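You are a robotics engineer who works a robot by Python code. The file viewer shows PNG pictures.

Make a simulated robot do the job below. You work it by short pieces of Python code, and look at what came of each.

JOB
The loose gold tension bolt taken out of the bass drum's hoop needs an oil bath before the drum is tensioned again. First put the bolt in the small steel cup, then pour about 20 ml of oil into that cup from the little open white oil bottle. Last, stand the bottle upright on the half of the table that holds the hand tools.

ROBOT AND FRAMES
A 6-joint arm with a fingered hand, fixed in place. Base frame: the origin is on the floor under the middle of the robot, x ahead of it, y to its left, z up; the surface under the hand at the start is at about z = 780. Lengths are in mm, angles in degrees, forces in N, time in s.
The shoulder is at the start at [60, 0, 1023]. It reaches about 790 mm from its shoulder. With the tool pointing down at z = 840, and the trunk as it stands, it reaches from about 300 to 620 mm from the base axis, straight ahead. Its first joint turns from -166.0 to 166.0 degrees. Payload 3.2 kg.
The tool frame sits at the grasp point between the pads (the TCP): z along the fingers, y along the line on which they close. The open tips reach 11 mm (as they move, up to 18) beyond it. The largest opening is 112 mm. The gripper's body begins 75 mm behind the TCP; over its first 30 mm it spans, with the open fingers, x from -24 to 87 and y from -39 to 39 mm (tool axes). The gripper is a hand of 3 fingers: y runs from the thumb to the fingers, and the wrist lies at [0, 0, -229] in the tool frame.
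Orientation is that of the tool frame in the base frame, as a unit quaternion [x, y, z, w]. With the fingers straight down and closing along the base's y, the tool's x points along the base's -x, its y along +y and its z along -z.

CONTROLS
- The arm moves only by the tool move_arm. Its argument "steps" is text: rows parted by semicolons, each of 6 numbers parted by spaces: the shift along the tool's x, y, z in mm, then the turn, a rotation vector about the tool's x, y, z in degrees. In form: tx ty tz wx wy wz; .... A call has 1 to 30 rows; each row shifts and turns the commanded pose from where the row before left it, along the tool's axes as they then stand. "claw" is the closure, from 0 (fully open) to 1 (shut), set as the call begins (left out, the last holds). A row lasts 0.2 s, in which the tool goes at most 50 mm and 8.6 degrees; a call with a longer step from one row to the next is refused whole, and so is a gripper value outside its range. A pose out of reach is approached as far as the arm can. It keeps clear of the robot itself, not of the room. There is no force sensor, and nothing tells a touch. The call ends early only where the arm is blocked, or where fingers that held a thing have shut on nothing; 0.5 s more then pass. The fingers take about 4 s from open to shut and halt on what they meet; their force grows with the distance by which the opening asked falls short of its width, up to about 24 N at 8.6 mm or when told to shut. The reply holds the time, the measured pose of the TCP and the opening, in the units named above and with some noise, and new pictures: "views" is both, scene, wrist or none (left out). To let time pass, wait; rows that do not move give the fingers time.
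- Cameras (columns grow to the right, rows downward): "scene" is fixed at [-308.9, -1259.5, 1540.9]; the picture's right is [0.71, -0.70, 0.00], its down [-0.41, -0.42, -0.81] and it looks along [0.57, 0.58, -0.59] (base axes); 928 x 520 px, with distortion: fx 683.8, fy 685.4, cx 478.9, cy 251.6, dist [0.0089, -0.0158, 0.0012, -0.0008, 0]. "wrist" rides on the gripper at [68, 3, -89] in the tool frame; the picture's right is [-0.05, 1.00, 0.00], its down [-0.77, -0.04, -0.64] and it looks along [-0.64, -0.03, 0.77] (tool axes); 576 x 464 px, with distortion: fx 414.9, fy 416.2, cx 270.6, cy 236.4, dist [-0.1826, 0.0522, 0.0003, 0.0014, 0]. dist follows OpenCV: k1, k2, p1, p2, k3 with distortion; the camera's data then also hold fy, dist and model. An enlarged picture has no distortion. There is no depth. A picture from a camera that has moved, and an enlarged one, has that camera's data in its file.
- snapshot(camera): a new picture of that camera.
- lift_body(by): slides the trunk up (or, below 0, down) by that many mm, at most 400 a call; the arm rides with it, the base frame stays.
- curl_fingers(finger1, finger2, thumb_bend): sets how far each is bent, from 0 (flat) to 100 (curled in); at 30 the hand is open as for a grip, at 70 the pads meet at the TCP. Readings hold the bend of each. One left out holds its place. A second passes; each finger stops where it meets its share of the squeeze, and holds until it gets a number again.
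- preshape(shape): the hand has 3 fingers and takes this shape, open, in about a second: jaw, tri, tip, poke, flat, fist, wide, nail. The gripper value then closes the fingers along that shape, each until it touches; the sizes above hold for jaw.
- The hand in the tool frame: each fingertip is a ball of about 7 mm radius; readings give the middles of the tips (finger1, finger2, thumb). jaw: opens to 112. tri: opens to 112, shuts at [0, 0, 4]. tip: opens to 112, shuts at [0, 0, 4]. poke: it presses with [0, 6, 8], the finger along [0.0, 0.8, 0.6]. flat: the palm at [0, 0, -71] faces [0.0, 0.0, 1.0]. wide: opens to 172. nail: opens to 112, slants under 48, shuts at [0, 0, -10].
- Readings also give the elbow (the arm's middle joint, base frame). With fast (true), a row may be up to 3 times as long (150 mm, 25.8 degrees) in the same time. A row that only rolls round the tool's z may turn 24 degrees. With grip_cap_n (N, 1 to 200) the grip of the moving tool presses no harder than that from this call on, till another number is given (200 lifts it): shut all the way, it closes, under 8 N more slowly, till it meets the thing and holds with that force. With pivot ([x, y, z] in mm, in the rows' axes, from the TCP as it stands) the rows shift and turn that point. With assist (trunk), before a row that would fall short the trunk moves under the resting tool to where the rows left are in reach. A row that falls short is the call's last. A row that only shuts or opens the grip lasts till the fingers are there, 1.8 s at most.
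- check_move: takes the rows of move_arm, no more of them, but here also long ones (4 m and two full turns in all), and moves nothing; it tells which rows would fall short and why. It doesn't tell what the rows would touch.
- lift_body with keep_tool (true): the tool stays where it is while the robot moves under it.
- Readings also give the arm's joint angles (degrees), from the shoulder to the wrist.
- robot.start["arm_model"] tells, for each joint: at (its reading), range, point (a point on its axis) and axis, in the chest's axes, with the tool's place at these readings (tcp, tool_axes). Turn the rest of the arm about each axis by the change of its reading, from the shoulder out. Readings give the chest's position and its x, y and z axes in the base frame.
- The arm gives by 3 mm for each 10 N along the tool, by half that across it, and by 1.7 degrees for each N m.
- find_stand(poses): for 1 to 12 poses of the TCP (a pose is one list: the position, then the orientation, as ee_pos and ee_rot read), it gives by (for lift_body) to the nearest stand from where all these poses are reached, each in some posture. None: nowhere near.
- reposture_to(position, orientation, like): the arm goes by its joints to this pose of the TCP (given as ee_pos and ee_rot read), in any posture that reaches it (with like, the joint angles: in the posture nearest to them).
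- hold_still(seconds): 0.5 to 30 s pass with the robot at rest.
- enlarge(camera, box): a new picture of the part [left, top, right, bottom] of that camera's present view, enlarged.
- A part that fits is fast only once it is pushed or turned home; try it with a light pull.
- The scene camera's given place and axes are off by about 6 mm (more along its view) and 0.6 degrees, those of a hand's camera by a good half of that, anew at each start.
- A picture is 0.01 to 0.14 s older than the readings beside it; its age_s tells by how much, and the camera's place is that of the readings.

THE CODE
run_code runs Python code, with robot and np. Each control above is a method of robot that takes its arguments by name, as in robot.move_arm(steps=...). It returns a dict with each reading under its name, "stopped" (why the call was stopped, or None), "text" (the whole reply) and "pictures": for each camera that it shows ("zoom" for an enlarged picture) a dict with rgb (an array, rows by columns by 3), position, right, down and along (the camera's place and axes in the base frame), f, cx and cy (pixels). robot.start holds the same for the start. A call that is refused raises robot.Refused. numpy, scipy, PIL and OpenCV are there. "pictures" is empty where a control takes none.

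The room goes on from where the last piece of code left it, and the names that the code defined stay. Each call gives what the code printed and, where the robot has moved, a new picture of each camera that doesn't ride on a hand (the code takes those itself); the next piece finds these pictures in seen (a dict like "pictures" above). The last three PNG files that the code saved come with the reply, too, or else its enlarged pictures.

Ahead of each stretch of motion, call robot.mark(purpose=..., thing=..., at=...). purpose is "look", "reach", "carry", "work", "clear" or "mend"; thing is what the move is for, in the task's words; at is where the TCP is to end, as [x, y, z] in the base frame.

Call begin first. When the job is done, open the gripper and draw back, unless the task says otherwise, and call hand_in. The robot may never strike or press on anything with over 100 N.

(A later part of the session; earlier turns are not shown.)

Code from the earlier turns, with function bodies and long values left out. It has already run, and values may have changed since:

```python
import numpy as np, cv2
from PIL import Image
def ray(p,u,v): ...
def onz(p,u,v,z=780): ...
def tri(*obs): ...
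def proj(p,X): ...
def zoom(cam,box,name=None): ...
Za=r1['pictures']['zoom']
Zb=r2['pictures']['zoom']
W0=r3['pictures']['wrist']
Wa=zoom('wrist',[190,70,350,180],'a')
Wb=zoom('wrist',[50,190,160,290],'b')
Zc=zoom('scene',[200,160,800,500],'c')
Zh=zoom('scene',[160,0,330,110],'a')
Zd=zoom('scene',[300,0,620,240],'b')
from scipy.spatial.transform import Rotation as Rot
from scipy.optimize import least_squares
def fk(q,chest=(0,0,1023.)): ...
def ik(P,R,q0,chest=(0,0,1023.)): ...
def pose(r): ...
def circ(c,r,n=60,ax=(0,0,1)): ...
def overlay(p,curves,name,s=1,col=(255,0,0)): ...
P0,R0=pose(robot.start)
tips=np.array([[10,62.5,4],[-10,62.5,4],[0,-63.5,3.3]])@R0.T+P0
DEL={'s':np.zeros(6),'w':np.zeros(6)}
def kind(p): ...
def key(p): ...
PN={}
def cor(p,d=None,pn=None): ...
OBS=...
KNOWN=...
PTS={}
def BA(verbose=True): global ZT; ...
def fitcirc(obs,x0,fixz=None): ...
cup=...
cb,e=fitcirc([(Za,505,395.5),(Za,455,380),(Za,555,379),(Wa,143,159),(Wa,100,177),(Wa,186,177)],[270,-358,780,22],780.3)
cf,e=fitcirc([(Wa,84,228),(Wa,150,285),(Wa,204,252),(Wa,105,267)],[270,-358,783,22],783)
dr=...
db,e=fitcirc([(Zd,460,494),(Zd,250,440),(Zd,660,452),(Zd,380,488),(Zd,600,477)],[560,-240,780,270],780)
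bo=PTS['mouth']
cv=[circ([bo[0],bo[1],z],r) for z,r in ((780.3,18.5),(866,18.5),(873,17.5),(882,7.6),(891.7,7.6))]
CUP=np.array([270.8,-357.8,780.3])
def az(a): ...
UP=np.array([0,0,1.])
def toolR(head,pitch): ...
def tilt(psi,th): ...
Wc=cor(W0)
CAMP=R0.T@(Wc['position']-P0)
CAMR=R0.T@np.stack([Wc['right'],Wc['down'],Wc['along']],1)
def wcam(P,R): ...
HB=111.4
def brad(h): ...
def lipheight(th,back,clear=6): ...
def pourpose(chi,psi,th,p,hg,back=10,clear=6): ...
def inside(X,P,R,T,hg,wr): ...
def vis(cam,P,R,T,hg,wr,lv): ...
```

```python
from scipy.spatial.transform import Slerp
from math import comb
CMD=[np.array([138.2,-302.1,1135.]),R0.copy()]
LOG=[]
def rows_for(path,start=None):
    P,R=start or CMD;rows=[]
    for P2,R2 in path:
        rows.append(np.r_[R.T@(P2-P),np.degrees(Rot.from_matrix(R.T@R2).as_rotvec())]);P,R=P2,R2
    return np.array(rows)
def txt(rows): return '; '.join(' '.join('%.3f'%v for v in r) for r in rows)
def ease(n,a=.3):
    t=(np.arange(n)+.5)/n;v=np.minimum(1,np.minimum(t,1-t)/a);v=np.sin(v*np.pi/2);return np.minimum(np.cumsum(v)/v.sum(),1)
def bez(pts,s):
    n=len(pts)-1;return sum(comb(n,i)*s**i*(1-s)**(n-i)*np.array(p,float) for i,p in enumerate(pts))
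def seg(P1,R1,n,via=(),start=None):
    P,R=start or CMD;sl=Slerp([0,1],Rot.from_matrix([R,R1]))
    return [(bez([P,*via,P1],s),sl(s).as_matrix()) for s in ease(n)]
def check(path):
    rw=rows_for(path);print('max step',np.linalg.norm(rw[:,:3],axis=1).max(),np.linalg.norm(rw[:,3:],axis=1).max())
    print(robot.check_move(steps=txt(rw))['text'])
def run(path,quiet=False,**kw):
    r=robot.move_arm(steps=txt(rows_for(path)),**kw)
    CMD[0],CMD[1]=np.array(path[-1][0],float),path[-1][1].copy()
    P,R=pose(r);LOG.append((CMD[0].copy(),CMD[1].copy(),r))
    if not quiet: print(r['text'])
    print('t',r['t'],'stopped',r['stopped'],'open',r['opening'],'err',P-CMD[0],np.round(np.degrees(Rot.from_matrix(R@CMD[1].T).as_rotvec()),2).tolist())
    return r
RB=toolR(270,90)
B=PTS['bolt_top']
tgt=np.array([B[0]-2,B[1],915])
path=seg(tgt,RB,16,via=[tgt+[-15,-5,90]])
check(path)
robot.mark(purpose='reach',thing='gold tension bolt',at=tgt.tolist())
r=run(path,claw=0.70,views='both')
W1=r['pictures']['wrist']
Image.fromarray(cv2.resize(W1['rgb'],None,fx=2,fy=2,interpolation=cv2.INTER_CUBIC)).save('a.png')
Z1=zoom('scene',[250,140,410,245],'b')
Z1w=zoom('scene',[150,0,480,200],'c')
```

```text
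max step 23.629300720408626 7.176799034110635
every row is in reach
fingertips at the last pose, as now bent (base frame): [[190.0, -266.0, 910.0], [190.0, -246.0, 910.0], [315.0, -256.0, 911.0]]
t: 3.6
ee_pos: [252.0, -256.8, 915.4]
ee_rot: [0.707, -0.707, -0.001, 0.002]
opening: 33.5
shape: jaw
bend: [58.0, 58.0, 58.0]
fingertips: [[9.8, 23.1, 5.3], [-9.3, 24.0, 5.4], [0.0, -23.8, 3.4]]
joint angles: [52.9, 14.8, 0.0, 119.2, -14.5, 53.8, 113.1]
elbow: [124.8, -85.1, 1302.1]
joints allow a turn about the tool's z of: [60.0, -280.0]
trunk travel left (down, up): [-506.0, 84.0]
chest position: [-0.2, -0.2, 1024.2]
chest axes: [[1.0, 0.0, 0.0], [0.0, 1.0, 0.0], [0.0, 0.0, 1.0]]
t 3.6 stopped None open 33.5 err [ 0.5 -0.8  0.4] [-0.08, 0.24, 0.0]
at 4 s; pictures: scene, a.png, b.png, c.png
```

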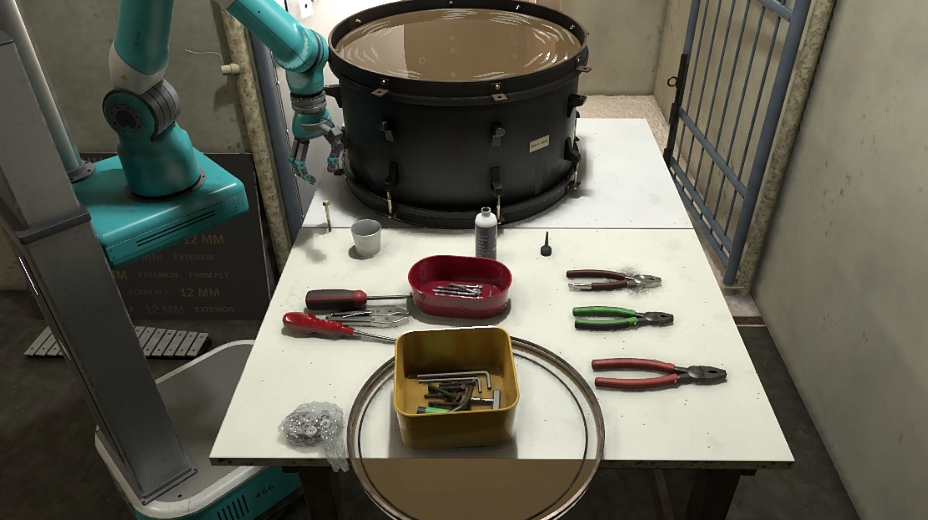

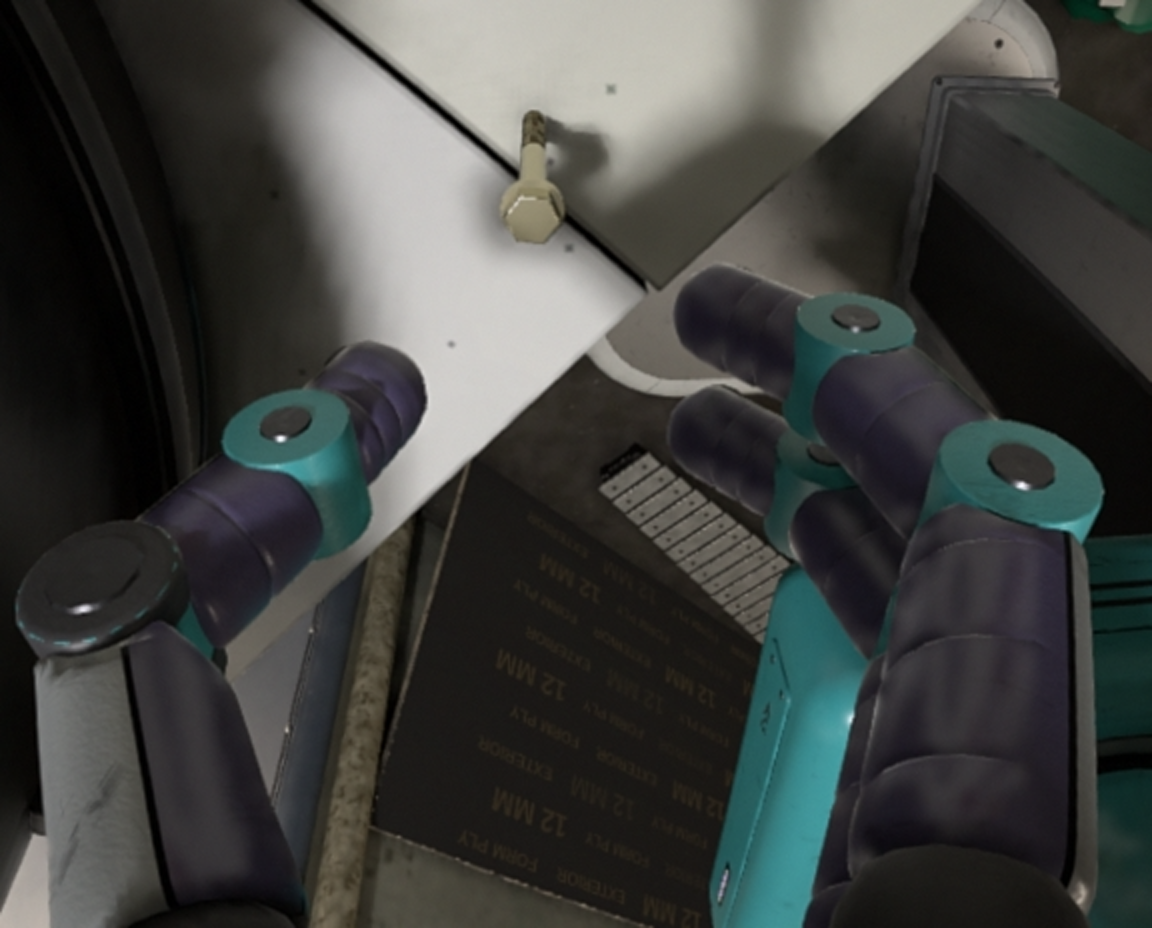

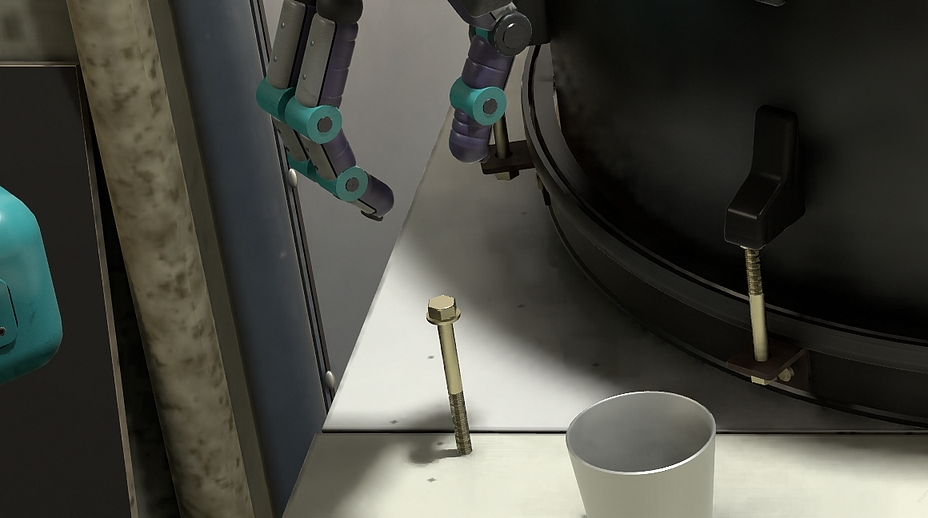

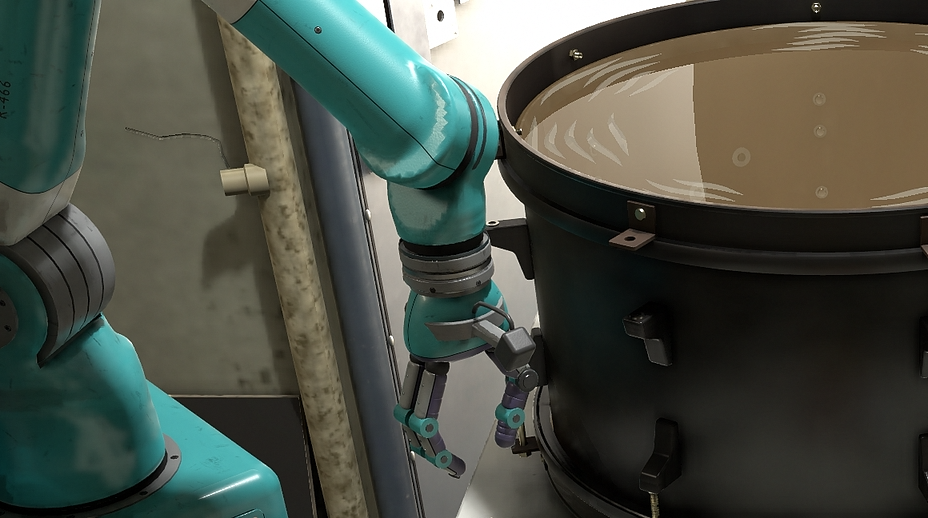

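```python
W1a=zoom('wrist',[200,30,340,140],'a')
def h2(u,v): return ((u+.5)/2-.5,(v+.5)/2-.5)
P1,R1=pose(r)
print(W1['position'],W1a['position'])
OBS['bolt_top'].append((W1,*h2(532.5,219),.7))
OBS['T_s1'].append((W1,*h2(611,89),.5))
OBS['T_s2'].append((W1,*h2(549.5,161),.7))
OBS['T_s4']=[(Za,235,235.5,1),(W1,*h2(569,248),.5)]
OBS['T_s5']=[(Za,273.5,168,1),(W1,*h2(451.5,344),.5),(W0,*h2(752,252),.5)]
OBS['T_s6']=[(Za,446,175,1.5),(W1,*h2(274,194),.7),(Wa,499,366,1.5)]
t1=np.array([[10,23.4,5.3],[-10,23.4,5.3],[0,-24,4.0]])@R1.T+(P1+CMD[0])/2
KNOWN+=[(t1[0],W1,*h2(729,317),3),(t1[1],W1,*h2(717,435),3),(t1[2],W1,*h2(376,393),3),(t1[0],Z1,376,202,3),(t1[2],Z1,467,145,3)]
BA()
overlay(cor(W1),[circ(t,7,ax=t-W1['position']) for t in t1]+[circ(PTS['bolt_top']-[0,0,6.5],6.5),circ(PTS['bolt_top'],5.7)],'b',2)
overlay(cor(Z1),[circ(t,7,ax=t-Z1['position']) for t in t1]+[circ(PTS['bolt_top']-[0,0,6.5],6.5),circ(PTS['bolt_top'],5.7)],'c',1)
```

```text
[ 249.6 -323.7 1004.6] [ 249.6 -323.7 1004.6]
bolt_top [ 255.1 -255.3  849.3] [0.  0.6] [-0.7  0.2] [0.  0.2]
T_bolt_foot [ 255.  -255.3  779.6] [ 0.  -0.1] [-0.1 -0.1]
T_s1 [ 234.4 -262.6  779.6] [ 0.2 -0.1] [-0.1 -0.1] [0. 0.]
T_s2 [ 251.4 -243.5  779.5] [-0.  -0.2] [-0.3 -0. ] [0.1 0.2]
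T_s3 [ 239.3 -361.2  779.6] [ 0.1 -0. ] [ 0.1 -0.1]
cup_rim [ 272.1 -357.2  829.7] [-0.9  0.8] [-0.4  2.3]
mouth [ 407.8 -537.4  891.6] [-0.  0.] [-0.  0.]
br_top [ 357.4 -320.6 1059.5] [-0.1  0.2] [0.  0.1]
br_low1 [ 358.2 -322.   805.6] [ 1.4 -1.5] [ 0.1 -1.2]
br_low2 [ 493.4 -486.6  807.4] [ 0.1 -0.1] [ 0.  -0.1]
T_s4 [ 246.8 -217.3  779.6] [-0.1 -0. ] [-0. -0.]
T_s5 [ 284.6 -186.9  779.6] [-0.2 -0.1] [ 0.1 -0.3] [0.4 0.3]
T_s6 [ 330.3 -239.5  779.6] [0.4 0.6] [-0.1  0.1] [ 0.1 -0.5]
known s [-1.2  0.8]
known s [ 0.3 -0.9]
known s [0.3 0. ]
known w [-0.8 -0.5]
known w [-1.2 -0.2]
known w [-3.5  0.5]
known w [ 0.6 -2.3]
known w [ 0.5 -0.1]
known w [2.3 1.3]
known s [-0.1 -0.8]
known s [0.5 0.3]
[-1.53, 2.12, -3.09, -0.09, -0.16, -0.04] [-1.89, 4.02, 1.97, -0.31, -0.02, 0.03] 779.5786374586613 [[0.09, -0.87, 0.19, -0.03, -0.03, -0.0], [-0.77, 0.0, -0.15, 0.01, 0.03, 0.0]]
at 4 s; pictures: a.png, b.png, c.png
```

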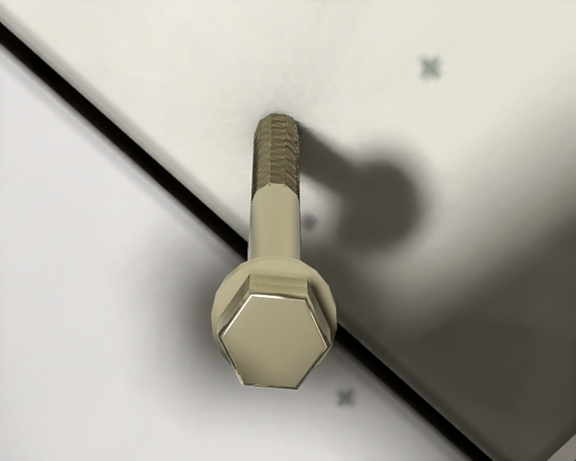

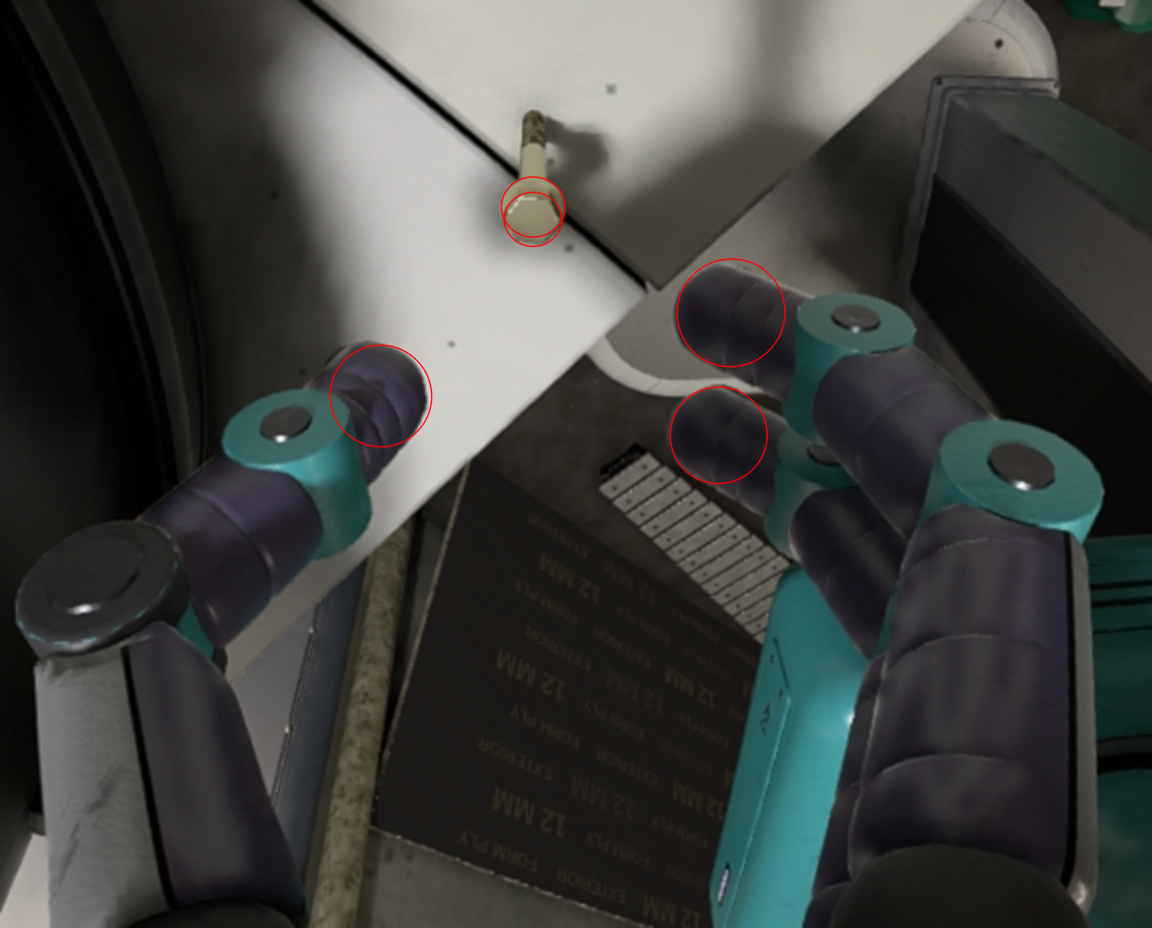

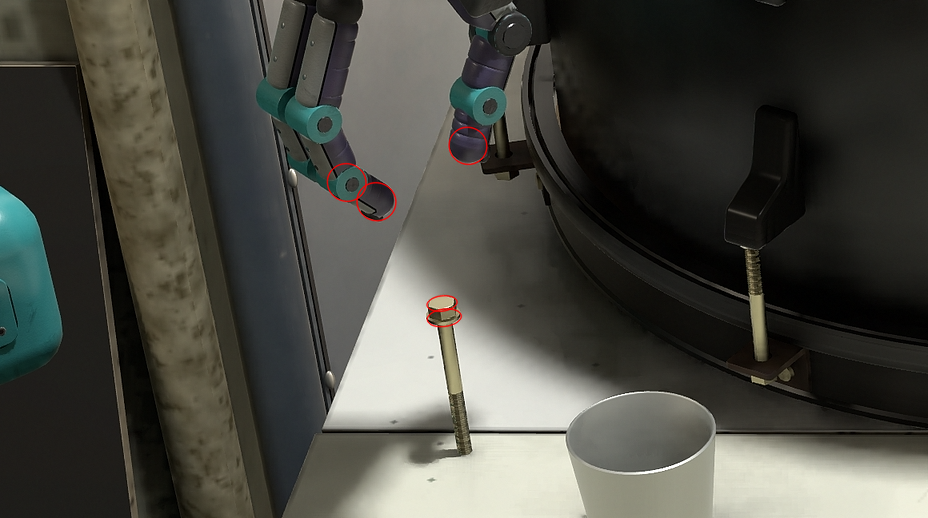

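```python
B=PTS['bolt_top']
tgt=np.array([B[0]+1.8,B[1]+.3,849.0])
robot.mark(purpose='reach',thing='gold tension bolt',at=tgt.tolist())
r=run(seg(tgt,RB,7,via=[tgt+[0,0,35]]),claw=0.78,views='wrist')
W2=r['pictures']['wrist']
W2a=zoom('wrist',[180,120,400,280],'a')
Z2=zoom('scene',[280,170,390,240],'b')
P2,R2=pose(r)
overlay(cor(W2a),[circ(PTS['bolt_top']-[0,0,6.5],6.5),circ(PTS['bolt_top'],5.7)]+[circ(t,7,ax=t-W2['position']) for t in np.array([[10,19,5],[-10,19,5],[0,-19.7,3.7]])@R2.T+P2],'c')
```

```text
t: 5.4
ee_pos: [257.0, -254.4, 849.5]
ee_rot: [-0.706, 0.708, 0.0, -0.001]
opening: 24.5
shape: jaw
bend: [61.0, 61.0, 61.0]
fingertips: [[9.9, 19.1, 3.8], [-10.1, 19.5, 3.7], [0.2, -19.7, 2.6]]
joint angles: [52.0, 24.1, 0.0, 122.8, -10.2, 38.4, 118.5]
elbow: [153.0, -122.9, 1279.0]
joints allow a turn about the tool's z of: [50.0, -290.0]
trunk travel left (down, up): [-506.0, 84.0]
chest position: [-0.2, -0.3, 1024.2]
chest axes: [[1.0, 0.0, 0.0], [0.0, 1.0, 0.0], [0.0, 0.0, 1.0]]
t 5.4 stopped None open 24.5 err [0.1 0.6 0.5] [-0.08, 0.08, -0.16]
at 5 s; pictures: scene, a.png, b.png, c.png
```

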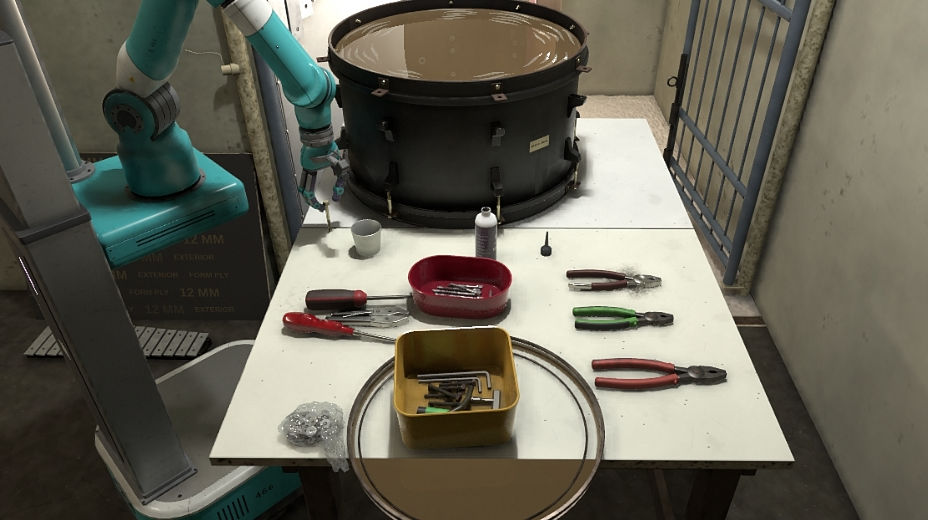

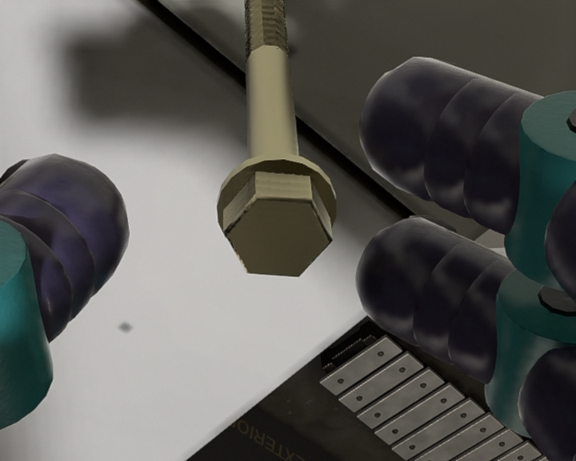

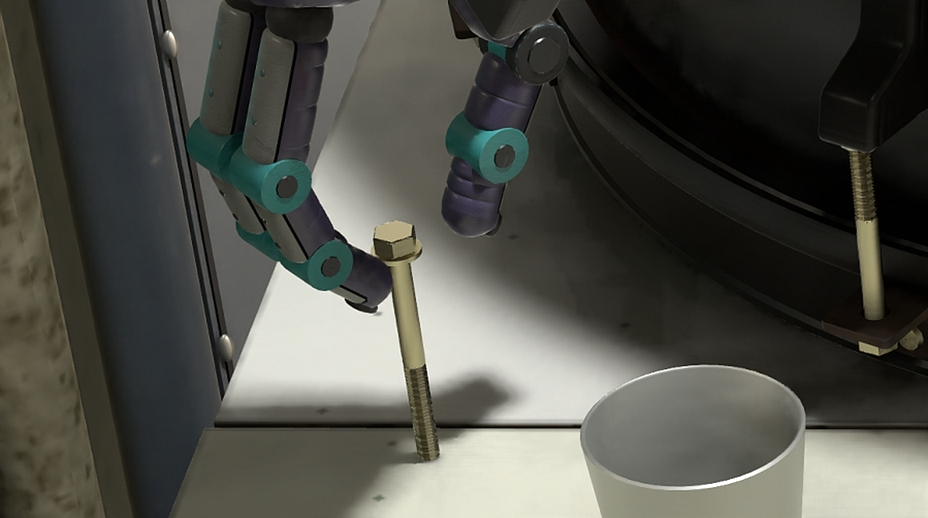

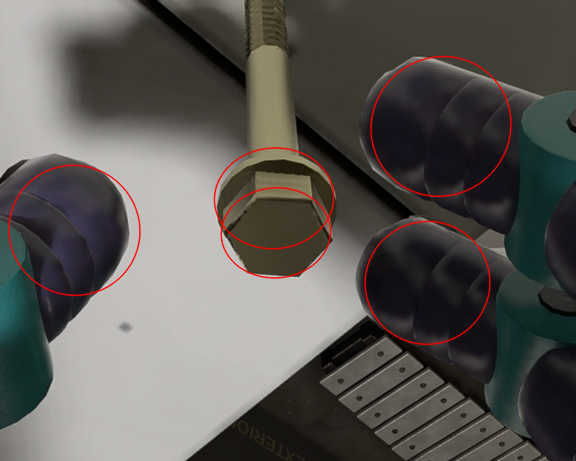

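```python
r=run([(CMD[0],CMD[1])],claw=1,grip_cap_n=6,views='wrist')
W3a=zoom('wrist',[180,120,400,280],'a')
Z3=zoom('scene',[280,170,390,240],'b')
```

```text
t: 7.1
ee_pos: [256.9, -254.4, 849.9]
ee_rot: [-0.706, 0.708, 0.0, -0.001]
opening: 1.8
shape: jaw
bend: [70.0, 68.0, 69.0]
fingertips: [[10.1, 7.0, 5.2], [-10.1, 8.9, 4.9], [0.4, -9.0, 4.0]]
joint angles: [52.0, 24.1, 0.0, 122.8, -10.2, 38.5, 118.5]
elbow: [153.0, -122.9, 1279.0]
joints allow a turn about the tool's z of: [50.0, -290.0]
trunk travel left (down, up): [-506.0, 84.0]
chest position: [-0.3, -0.2, 1024.2]
chest axes: [[1.0, 0.0, 0.0001], [0.0, 1.0, 0.0], [-0.0001, 0.0, 1.0]]
t 7.1 stopped None open 1.8 err [0.  0.6 0.9] [-0.08, 0.08, -0.16]
at 7 s; pictures: scene, a.png, b.png
```

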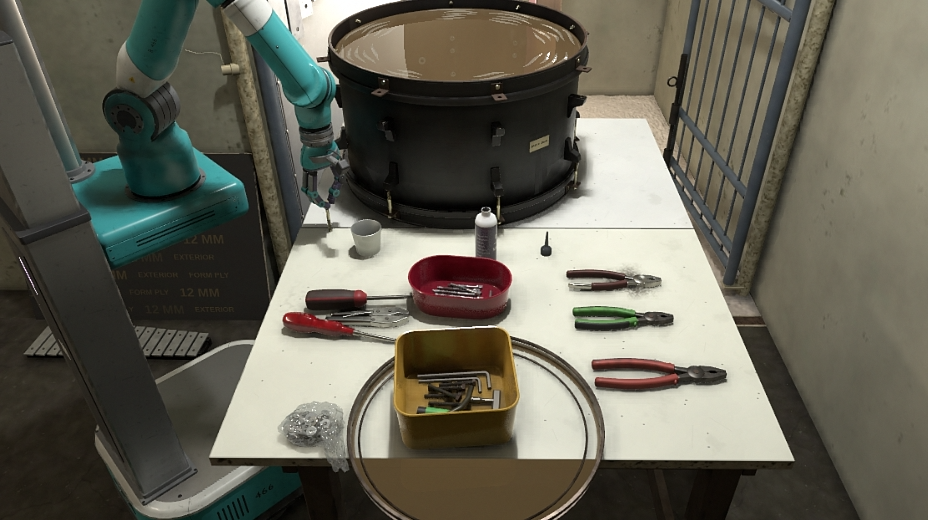

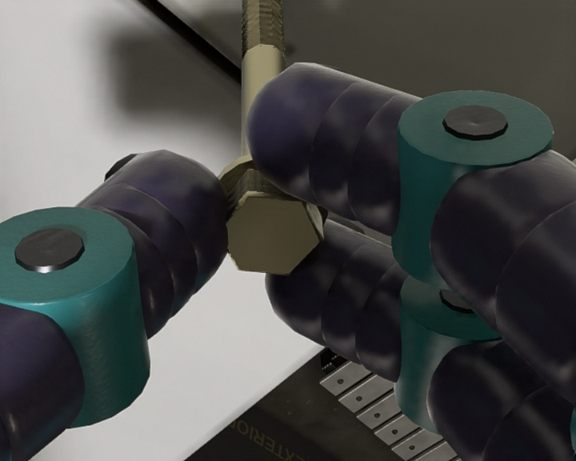

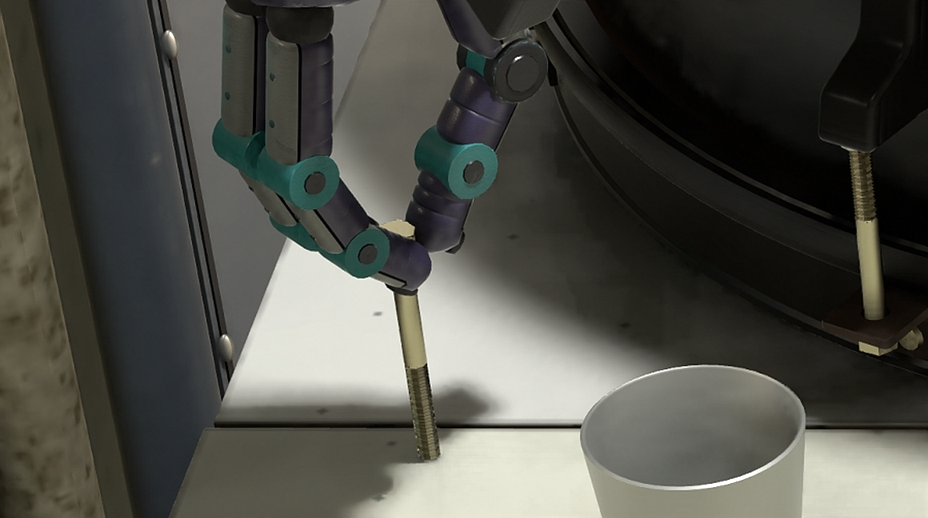

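```python
cup,e=fitcirc([(Za,415.5,250),(Za,573.5,241),(Za,497,203.5),(Za,492,290),(Wa,41,286),(Wa,228,298),(Wa,132,206),(Wa,136,377.5)],[270,-358,830,28]);print('cup',cup,e)
CUP=np.array([cup[0],cup[1],ZT])
TIP=np.array([0,1.3,69.7])
RL=tilt(260,15)@RB
hov=CUP+[0,0,62]+4*az(80)-RL@TIP
path=seg(hov,RL,14,via=[CMD[0]+[0,0,70],CMD[0]+[0,0,80],hov+[0,15,22]])
# keep the bolt upright till it is off the table
sl=Slerp([0,1],Rot.from_matrix([RB,RL]))
path=[(P,sl(np.clip((s-.15)/.85,0,1)).as_matrix()) for (P,_),s in zip(path,ease(14))]
for P,R in path: 
    t=P+R@TIP;print(t,round(np.linalg.norm(t[:2]-CUP[:2])))
check(path)
robot.mark(purpose='carry',thing='gold tension bolt',at=hov.tolist())
r=run(path,views='wrist')
W4=r['pictures']['wrist'];P4,R4=pose(r)
overlay(cor(W4),[circ(cup[:3],cup[3])],'a',2)
Z4=zoom('scene',[295,180,435,265],'b')
overlay(cor(Z4),[circ(cup[:3],cup[3]),np.array([P4+R4@[0,1.3,0],P4+R4@TIP])],'b')
```

```text
cup [ 272.5 -356.9  829.8   28. ] 0.2843406765392267
[ 255.6 -255.   783.9] 103
[ 255.6 -255.1  796.1] 103
[ 255.7 -256.   811.7] 102
[ 256.4 -257.3  826.5] 101
[ 257.6 -261.4  838. ] 97
[ 259.3 -269.   846.1] 89
[ 261.4 -280.   851.4] 78
[ 263.9 -293.9  854.3] 64
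[ 266.6 -309.5  855. ] 48
[ 269.2 -325.5  853.6] 32
[ 271.3 -339.5  850.5] 17
[ 272.7 -348.4  846.4] 9
[ 273.1 -352.1  842.9] 5
[ 273.2 -353.   841.6] 4
max step 18.126952293199224 1.6076490841566762
every row is in reach
fingertips at the last pose, as now bent (base frame): [[265.0, -379.0, 902.0], [263.0, -360.0, 907.0], [281.0, -370.0, 907.0]]
t: 10.4
ee_pos: [271.4, -370.8, 909.7]
ee_rot: [0.703, -0.7, -0.073, -0.104]
opening: 0.3
shape: jaw
bend: [70.0, 70.0, 70.0]
fingertips: [[9.8, 6.0, 3.9], [-9.1, 6.5, 3.8], [0.0, -6.8, 2.9]]
joint angles: [64.9, 42.3, 0.0, 74.6, -17.7, 89.7, 85.4]
elbow: [156.0, -202.2, 1216.4]
joints allow a turn about the tool's z of: [80.0, -250.0]
trunk travel left (down, up): [-506.0, 84.0]
chest position: [-0.3, -0.3, 1024.2]
chest axes: [[1.0, 0.0, 0.0001], [0.0, 1.0, 0.0], [-0.0001, 0.0, 1.0]]
t 10.4 stopped None open 0.3 err [ 0.  -0.1  0.7] [-0.4, 0.06, 0.24]
at 10 s; pictures: scene, a.png, b.png
```

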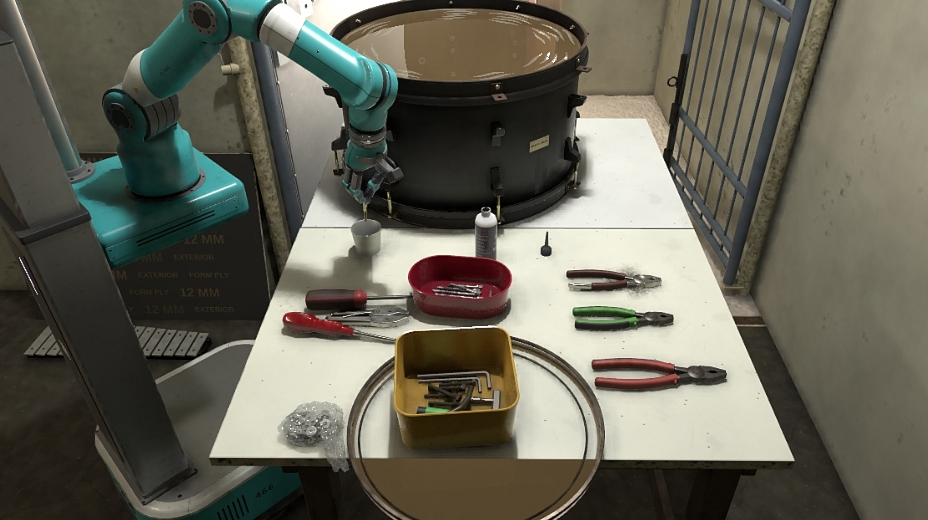

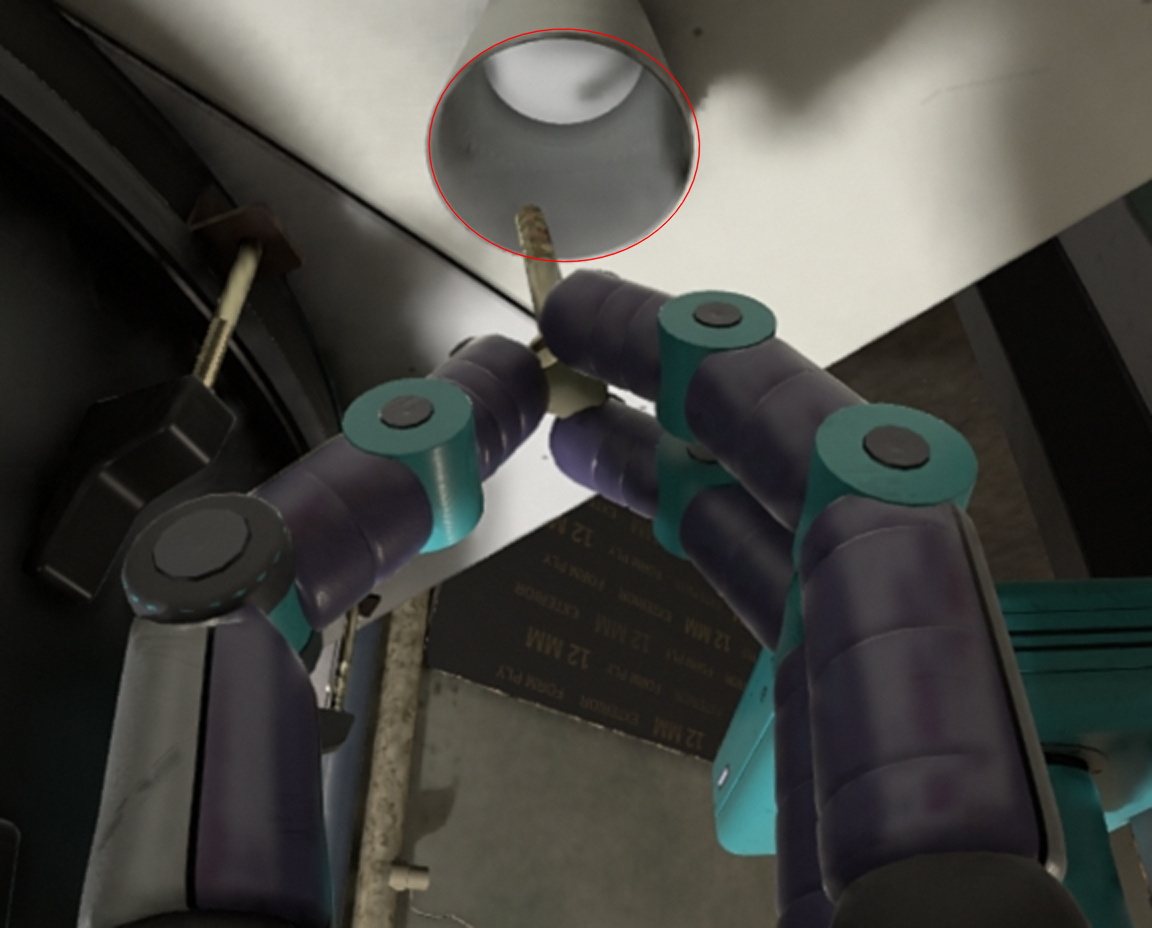

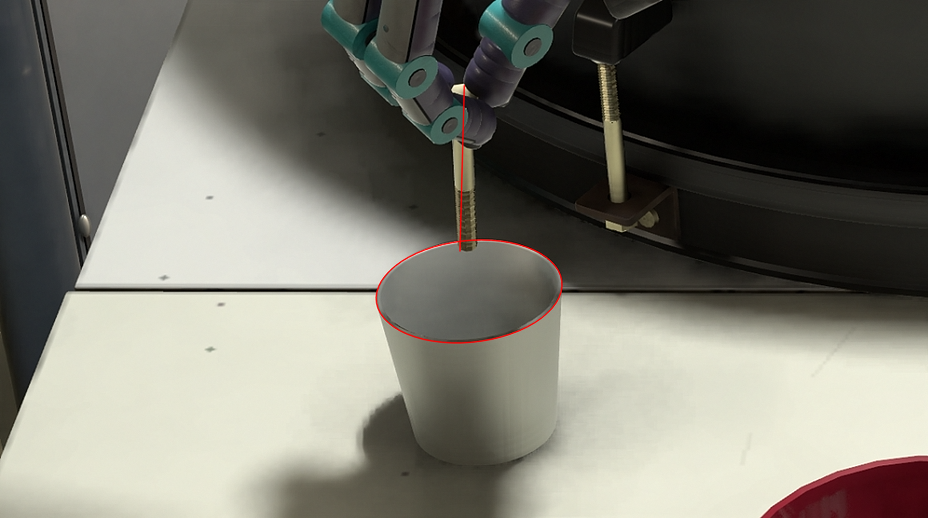

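```python
W4a=zoom('wrist',[200,5,365,138],'a')
OBS['T_s3'].append((W4,*h2(698,32),.5))
BA(False);print(np.round(DEL['s'],2).tolist(),np.round(DEL['w'],2).tolist(),ZT,[np.round(v,2).tolist() for v in PN.values()])
X,e=tri((cor(Z4),469,246),(cor(W4),*h2(527.5,215)));print(X,e,R4.T@(X-P4))
rimobs=[(Za,415.5,250),(Za,573.5,241),(Za,497,203.5),(Za,492,290),(Wa,41,286),(Wa,228,298),(Wa,132,206),(Wa,136,377.5),(W4,*h2(426,145)),(W4,*h2(697,145)),(W4,*h2(562,30)),(W4,*h2(575,262))]
cup,e=fitcirc(rimobs,[270,-358,830,28]);print('cup',cup,e)
flo=[(Wa,84,228),(Wa,150,285),(Wa,204,252),(Wa,105,267),(W4,*h2(485,66)),(W4,*h2(563,124)),(W4,*h2(641,68)),(W4,*h2(510,106))]
for z in (780,781,782,783,784,785):
    print(z,[round(float(np.linalg.norm(onz(cor(p),u,v,z)[:2]-cup[:2])),1) for p,u,v in flo])
print(fitcirc(flo,[272,-357,782,20]))
```

```text
[-1.02, 1.77, -2.29, -0.09, -0.18, -0.09] [-1.66, 3.86, 1.9, -0.34, 0.02, -0.01] 779.6924311749631 [[0.21, -1.08, 0.15, -0.04, -0.03, -0.01], [-0.48, 0.16, -0.1, -0.0, 0.01, -0.0], [-0.31, -0.27, -0.08, 0.02, 0.02, 0.01]]
[ 279.2 -349.9  839.5] [0.1723708228533497, 0.17237082285326644] [-2.8 -4.6 73.4]
cup [ 272.5 -356.9  830.    28. ] 0.38558949906942885
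780 [20.6, 21.4, 20.7, 21.1, 20.6, 21.4, 20.1, 21.5]
781 [20.5, 20.9, 20.6, 20.6, 20.4, 20.8, 19.9, 21.0]
782 [20.3, 20.4, 20.4, 20.2, 20.2, 20.2, 19.7, 20.5]
783 [20.2, 19.9, 20.3, 19.7, 20.0, 19.6, 19.5, 20.0]
784 [20.0, 19.4, 20.2, 19.3, 19.8, 19.1, 19.3, 19.6]
785 [19.9, 18.9, 20.1, 18.9, 19.7, 18.5, 19.2, 19.1]
(array([ 272.8, -356.9,  782.1,   20.1]), np.float64(0.24748600748593574))
at 10 s; pictures: a.png
```

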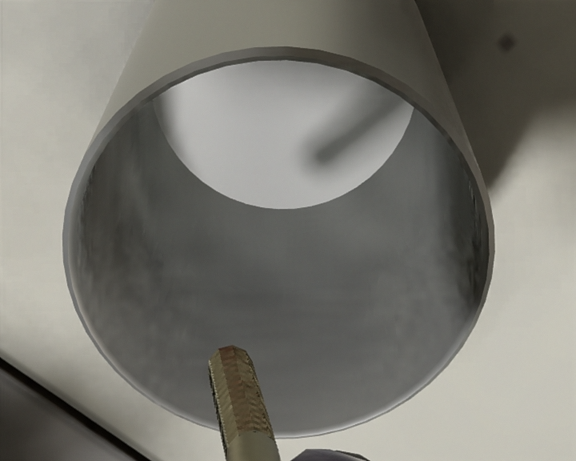

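```python
CUP=np.array([cup[0],cup[1],ZT])
tgt=CMD[0]+[-1,6,-57]
robot.mark(purpose='carry',thing='gold tension bolt',at=tgt.tolist())
r=run(seg(tgt,RL,8),views='wrist')
W5=r['pictures']['wrist']
W5a=zoom('wrist',[150,40,430,265],'a')
Z5=zoom('scene',[295,180,435,265],'b')
```

```text
t: 12.3
ee_pos: [270.5, -365.9, 853.8]
ee_rot: [0.703, -0.7, -0.072, -0.104]
opening: 0.2
shape: jaw
bend: [70.0, 70.0, 70.0]
fingertips: [[9.8, 6.0, 3.9], [-10.4, 6.9, 5.7], [0.0, -6.8, 2.9]]
joint angles: [64.7, 46.2, 0.0, 80.4, -12.5, 77.4, 88.6]
elbow: [164.0, -213.8, 1201.9]
joints allow a turn about the tool's z of: [80.0, -260.0]
trunk travel left (down, up): [-506.0, 84.0]
chest position: [-0.6, -0.1, 1024.3]
chest axes: [[1.0, -0.0001, 0.0004], [0.0001, 1.0, -0.0001], [-0.0004, 0.0001, 1.0]]
t 12.3 stopped None open 0.2 err [ 0.1 -1.2  1.8] [-0.48, -0.03, 0.23]
at 12 s; pictures: scene, a.png, b.png
```

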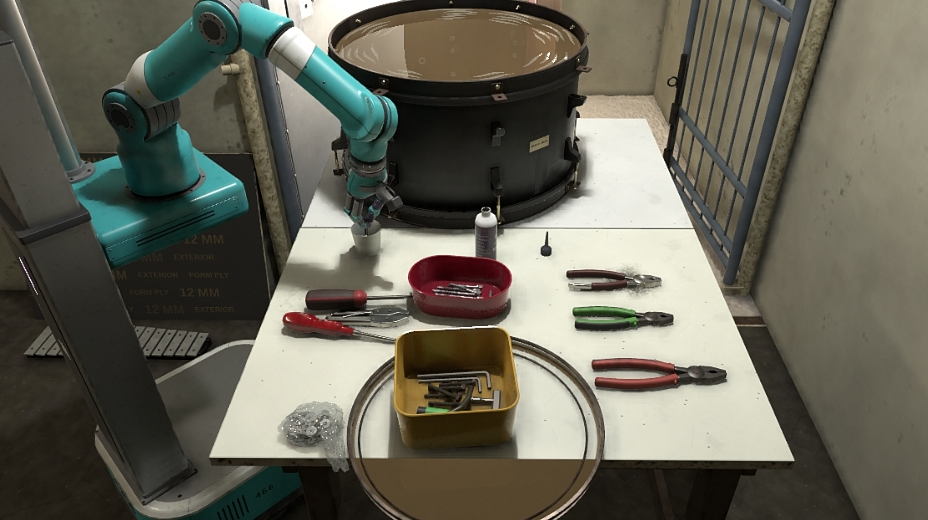

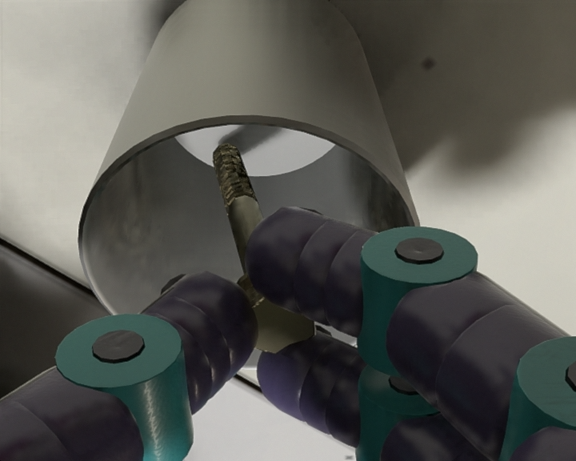

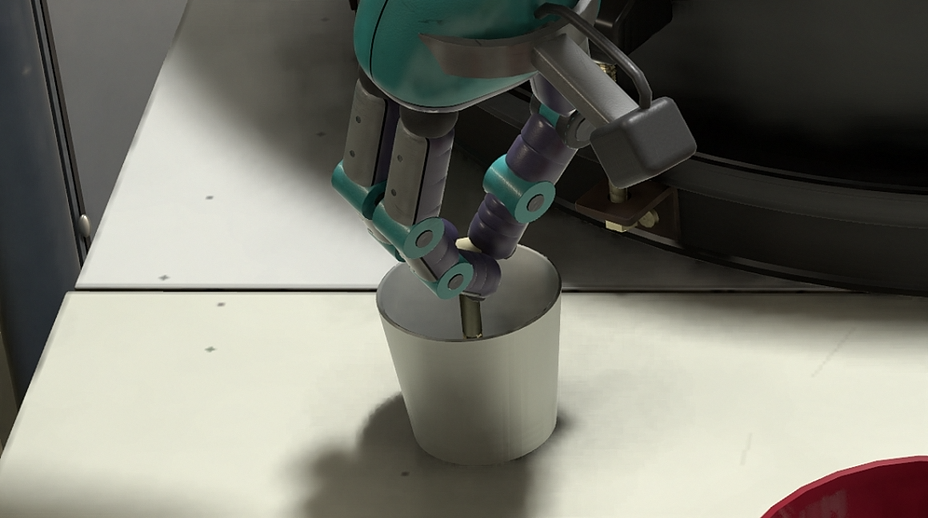

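```python
robot.mark(purpose='clear',thing='gold tension bolt',at=CMD[0].tolist())
r=run([(CMD[0],CMD[1])],claw=0.75,views='wrist')
W6a=zoom('wrist',[150,40,430,265],'a')
Z6=zoom('scene',[295,180,435,265],'b')
```

```text
t: 13.7
ee_pos: [270.8, -364.5, 851.1]
ee_rot: [0.703, -0.7, -0.073, -0.104]
opening: 30.3
shape: jaw
bend: [59.0, 59.0, 60.0]
fingertips: [[9.6, 21.6, 4.2], [-9.5, 22.3, 3.5], [-0.3, -20.2, 2.9]]
joint angles: [64.6, 46.3, 0.0, 80.6, -12.4, 77.1, 88.7]
elbow: [161.1, -213.0, 1202.5]
joints allow a turn about the tool's z of: [80.0, -260.0]
trunk travel left (down, up): [-506.0, 84.0]
chest position: [-0.2, -0.3, 1024.2]
chest axes: [[1.0, 0.0001, 0.0], [-0.0001, 1.0, 0.0], [0.0, 0.0, 1.0]]
t 13.7 stopped None open 30.3 err [ 0.4  0.2 -0.9] [-0.4, 0.06, 0.24]
at 14 s; pictures: scene, a.png, b.png
```

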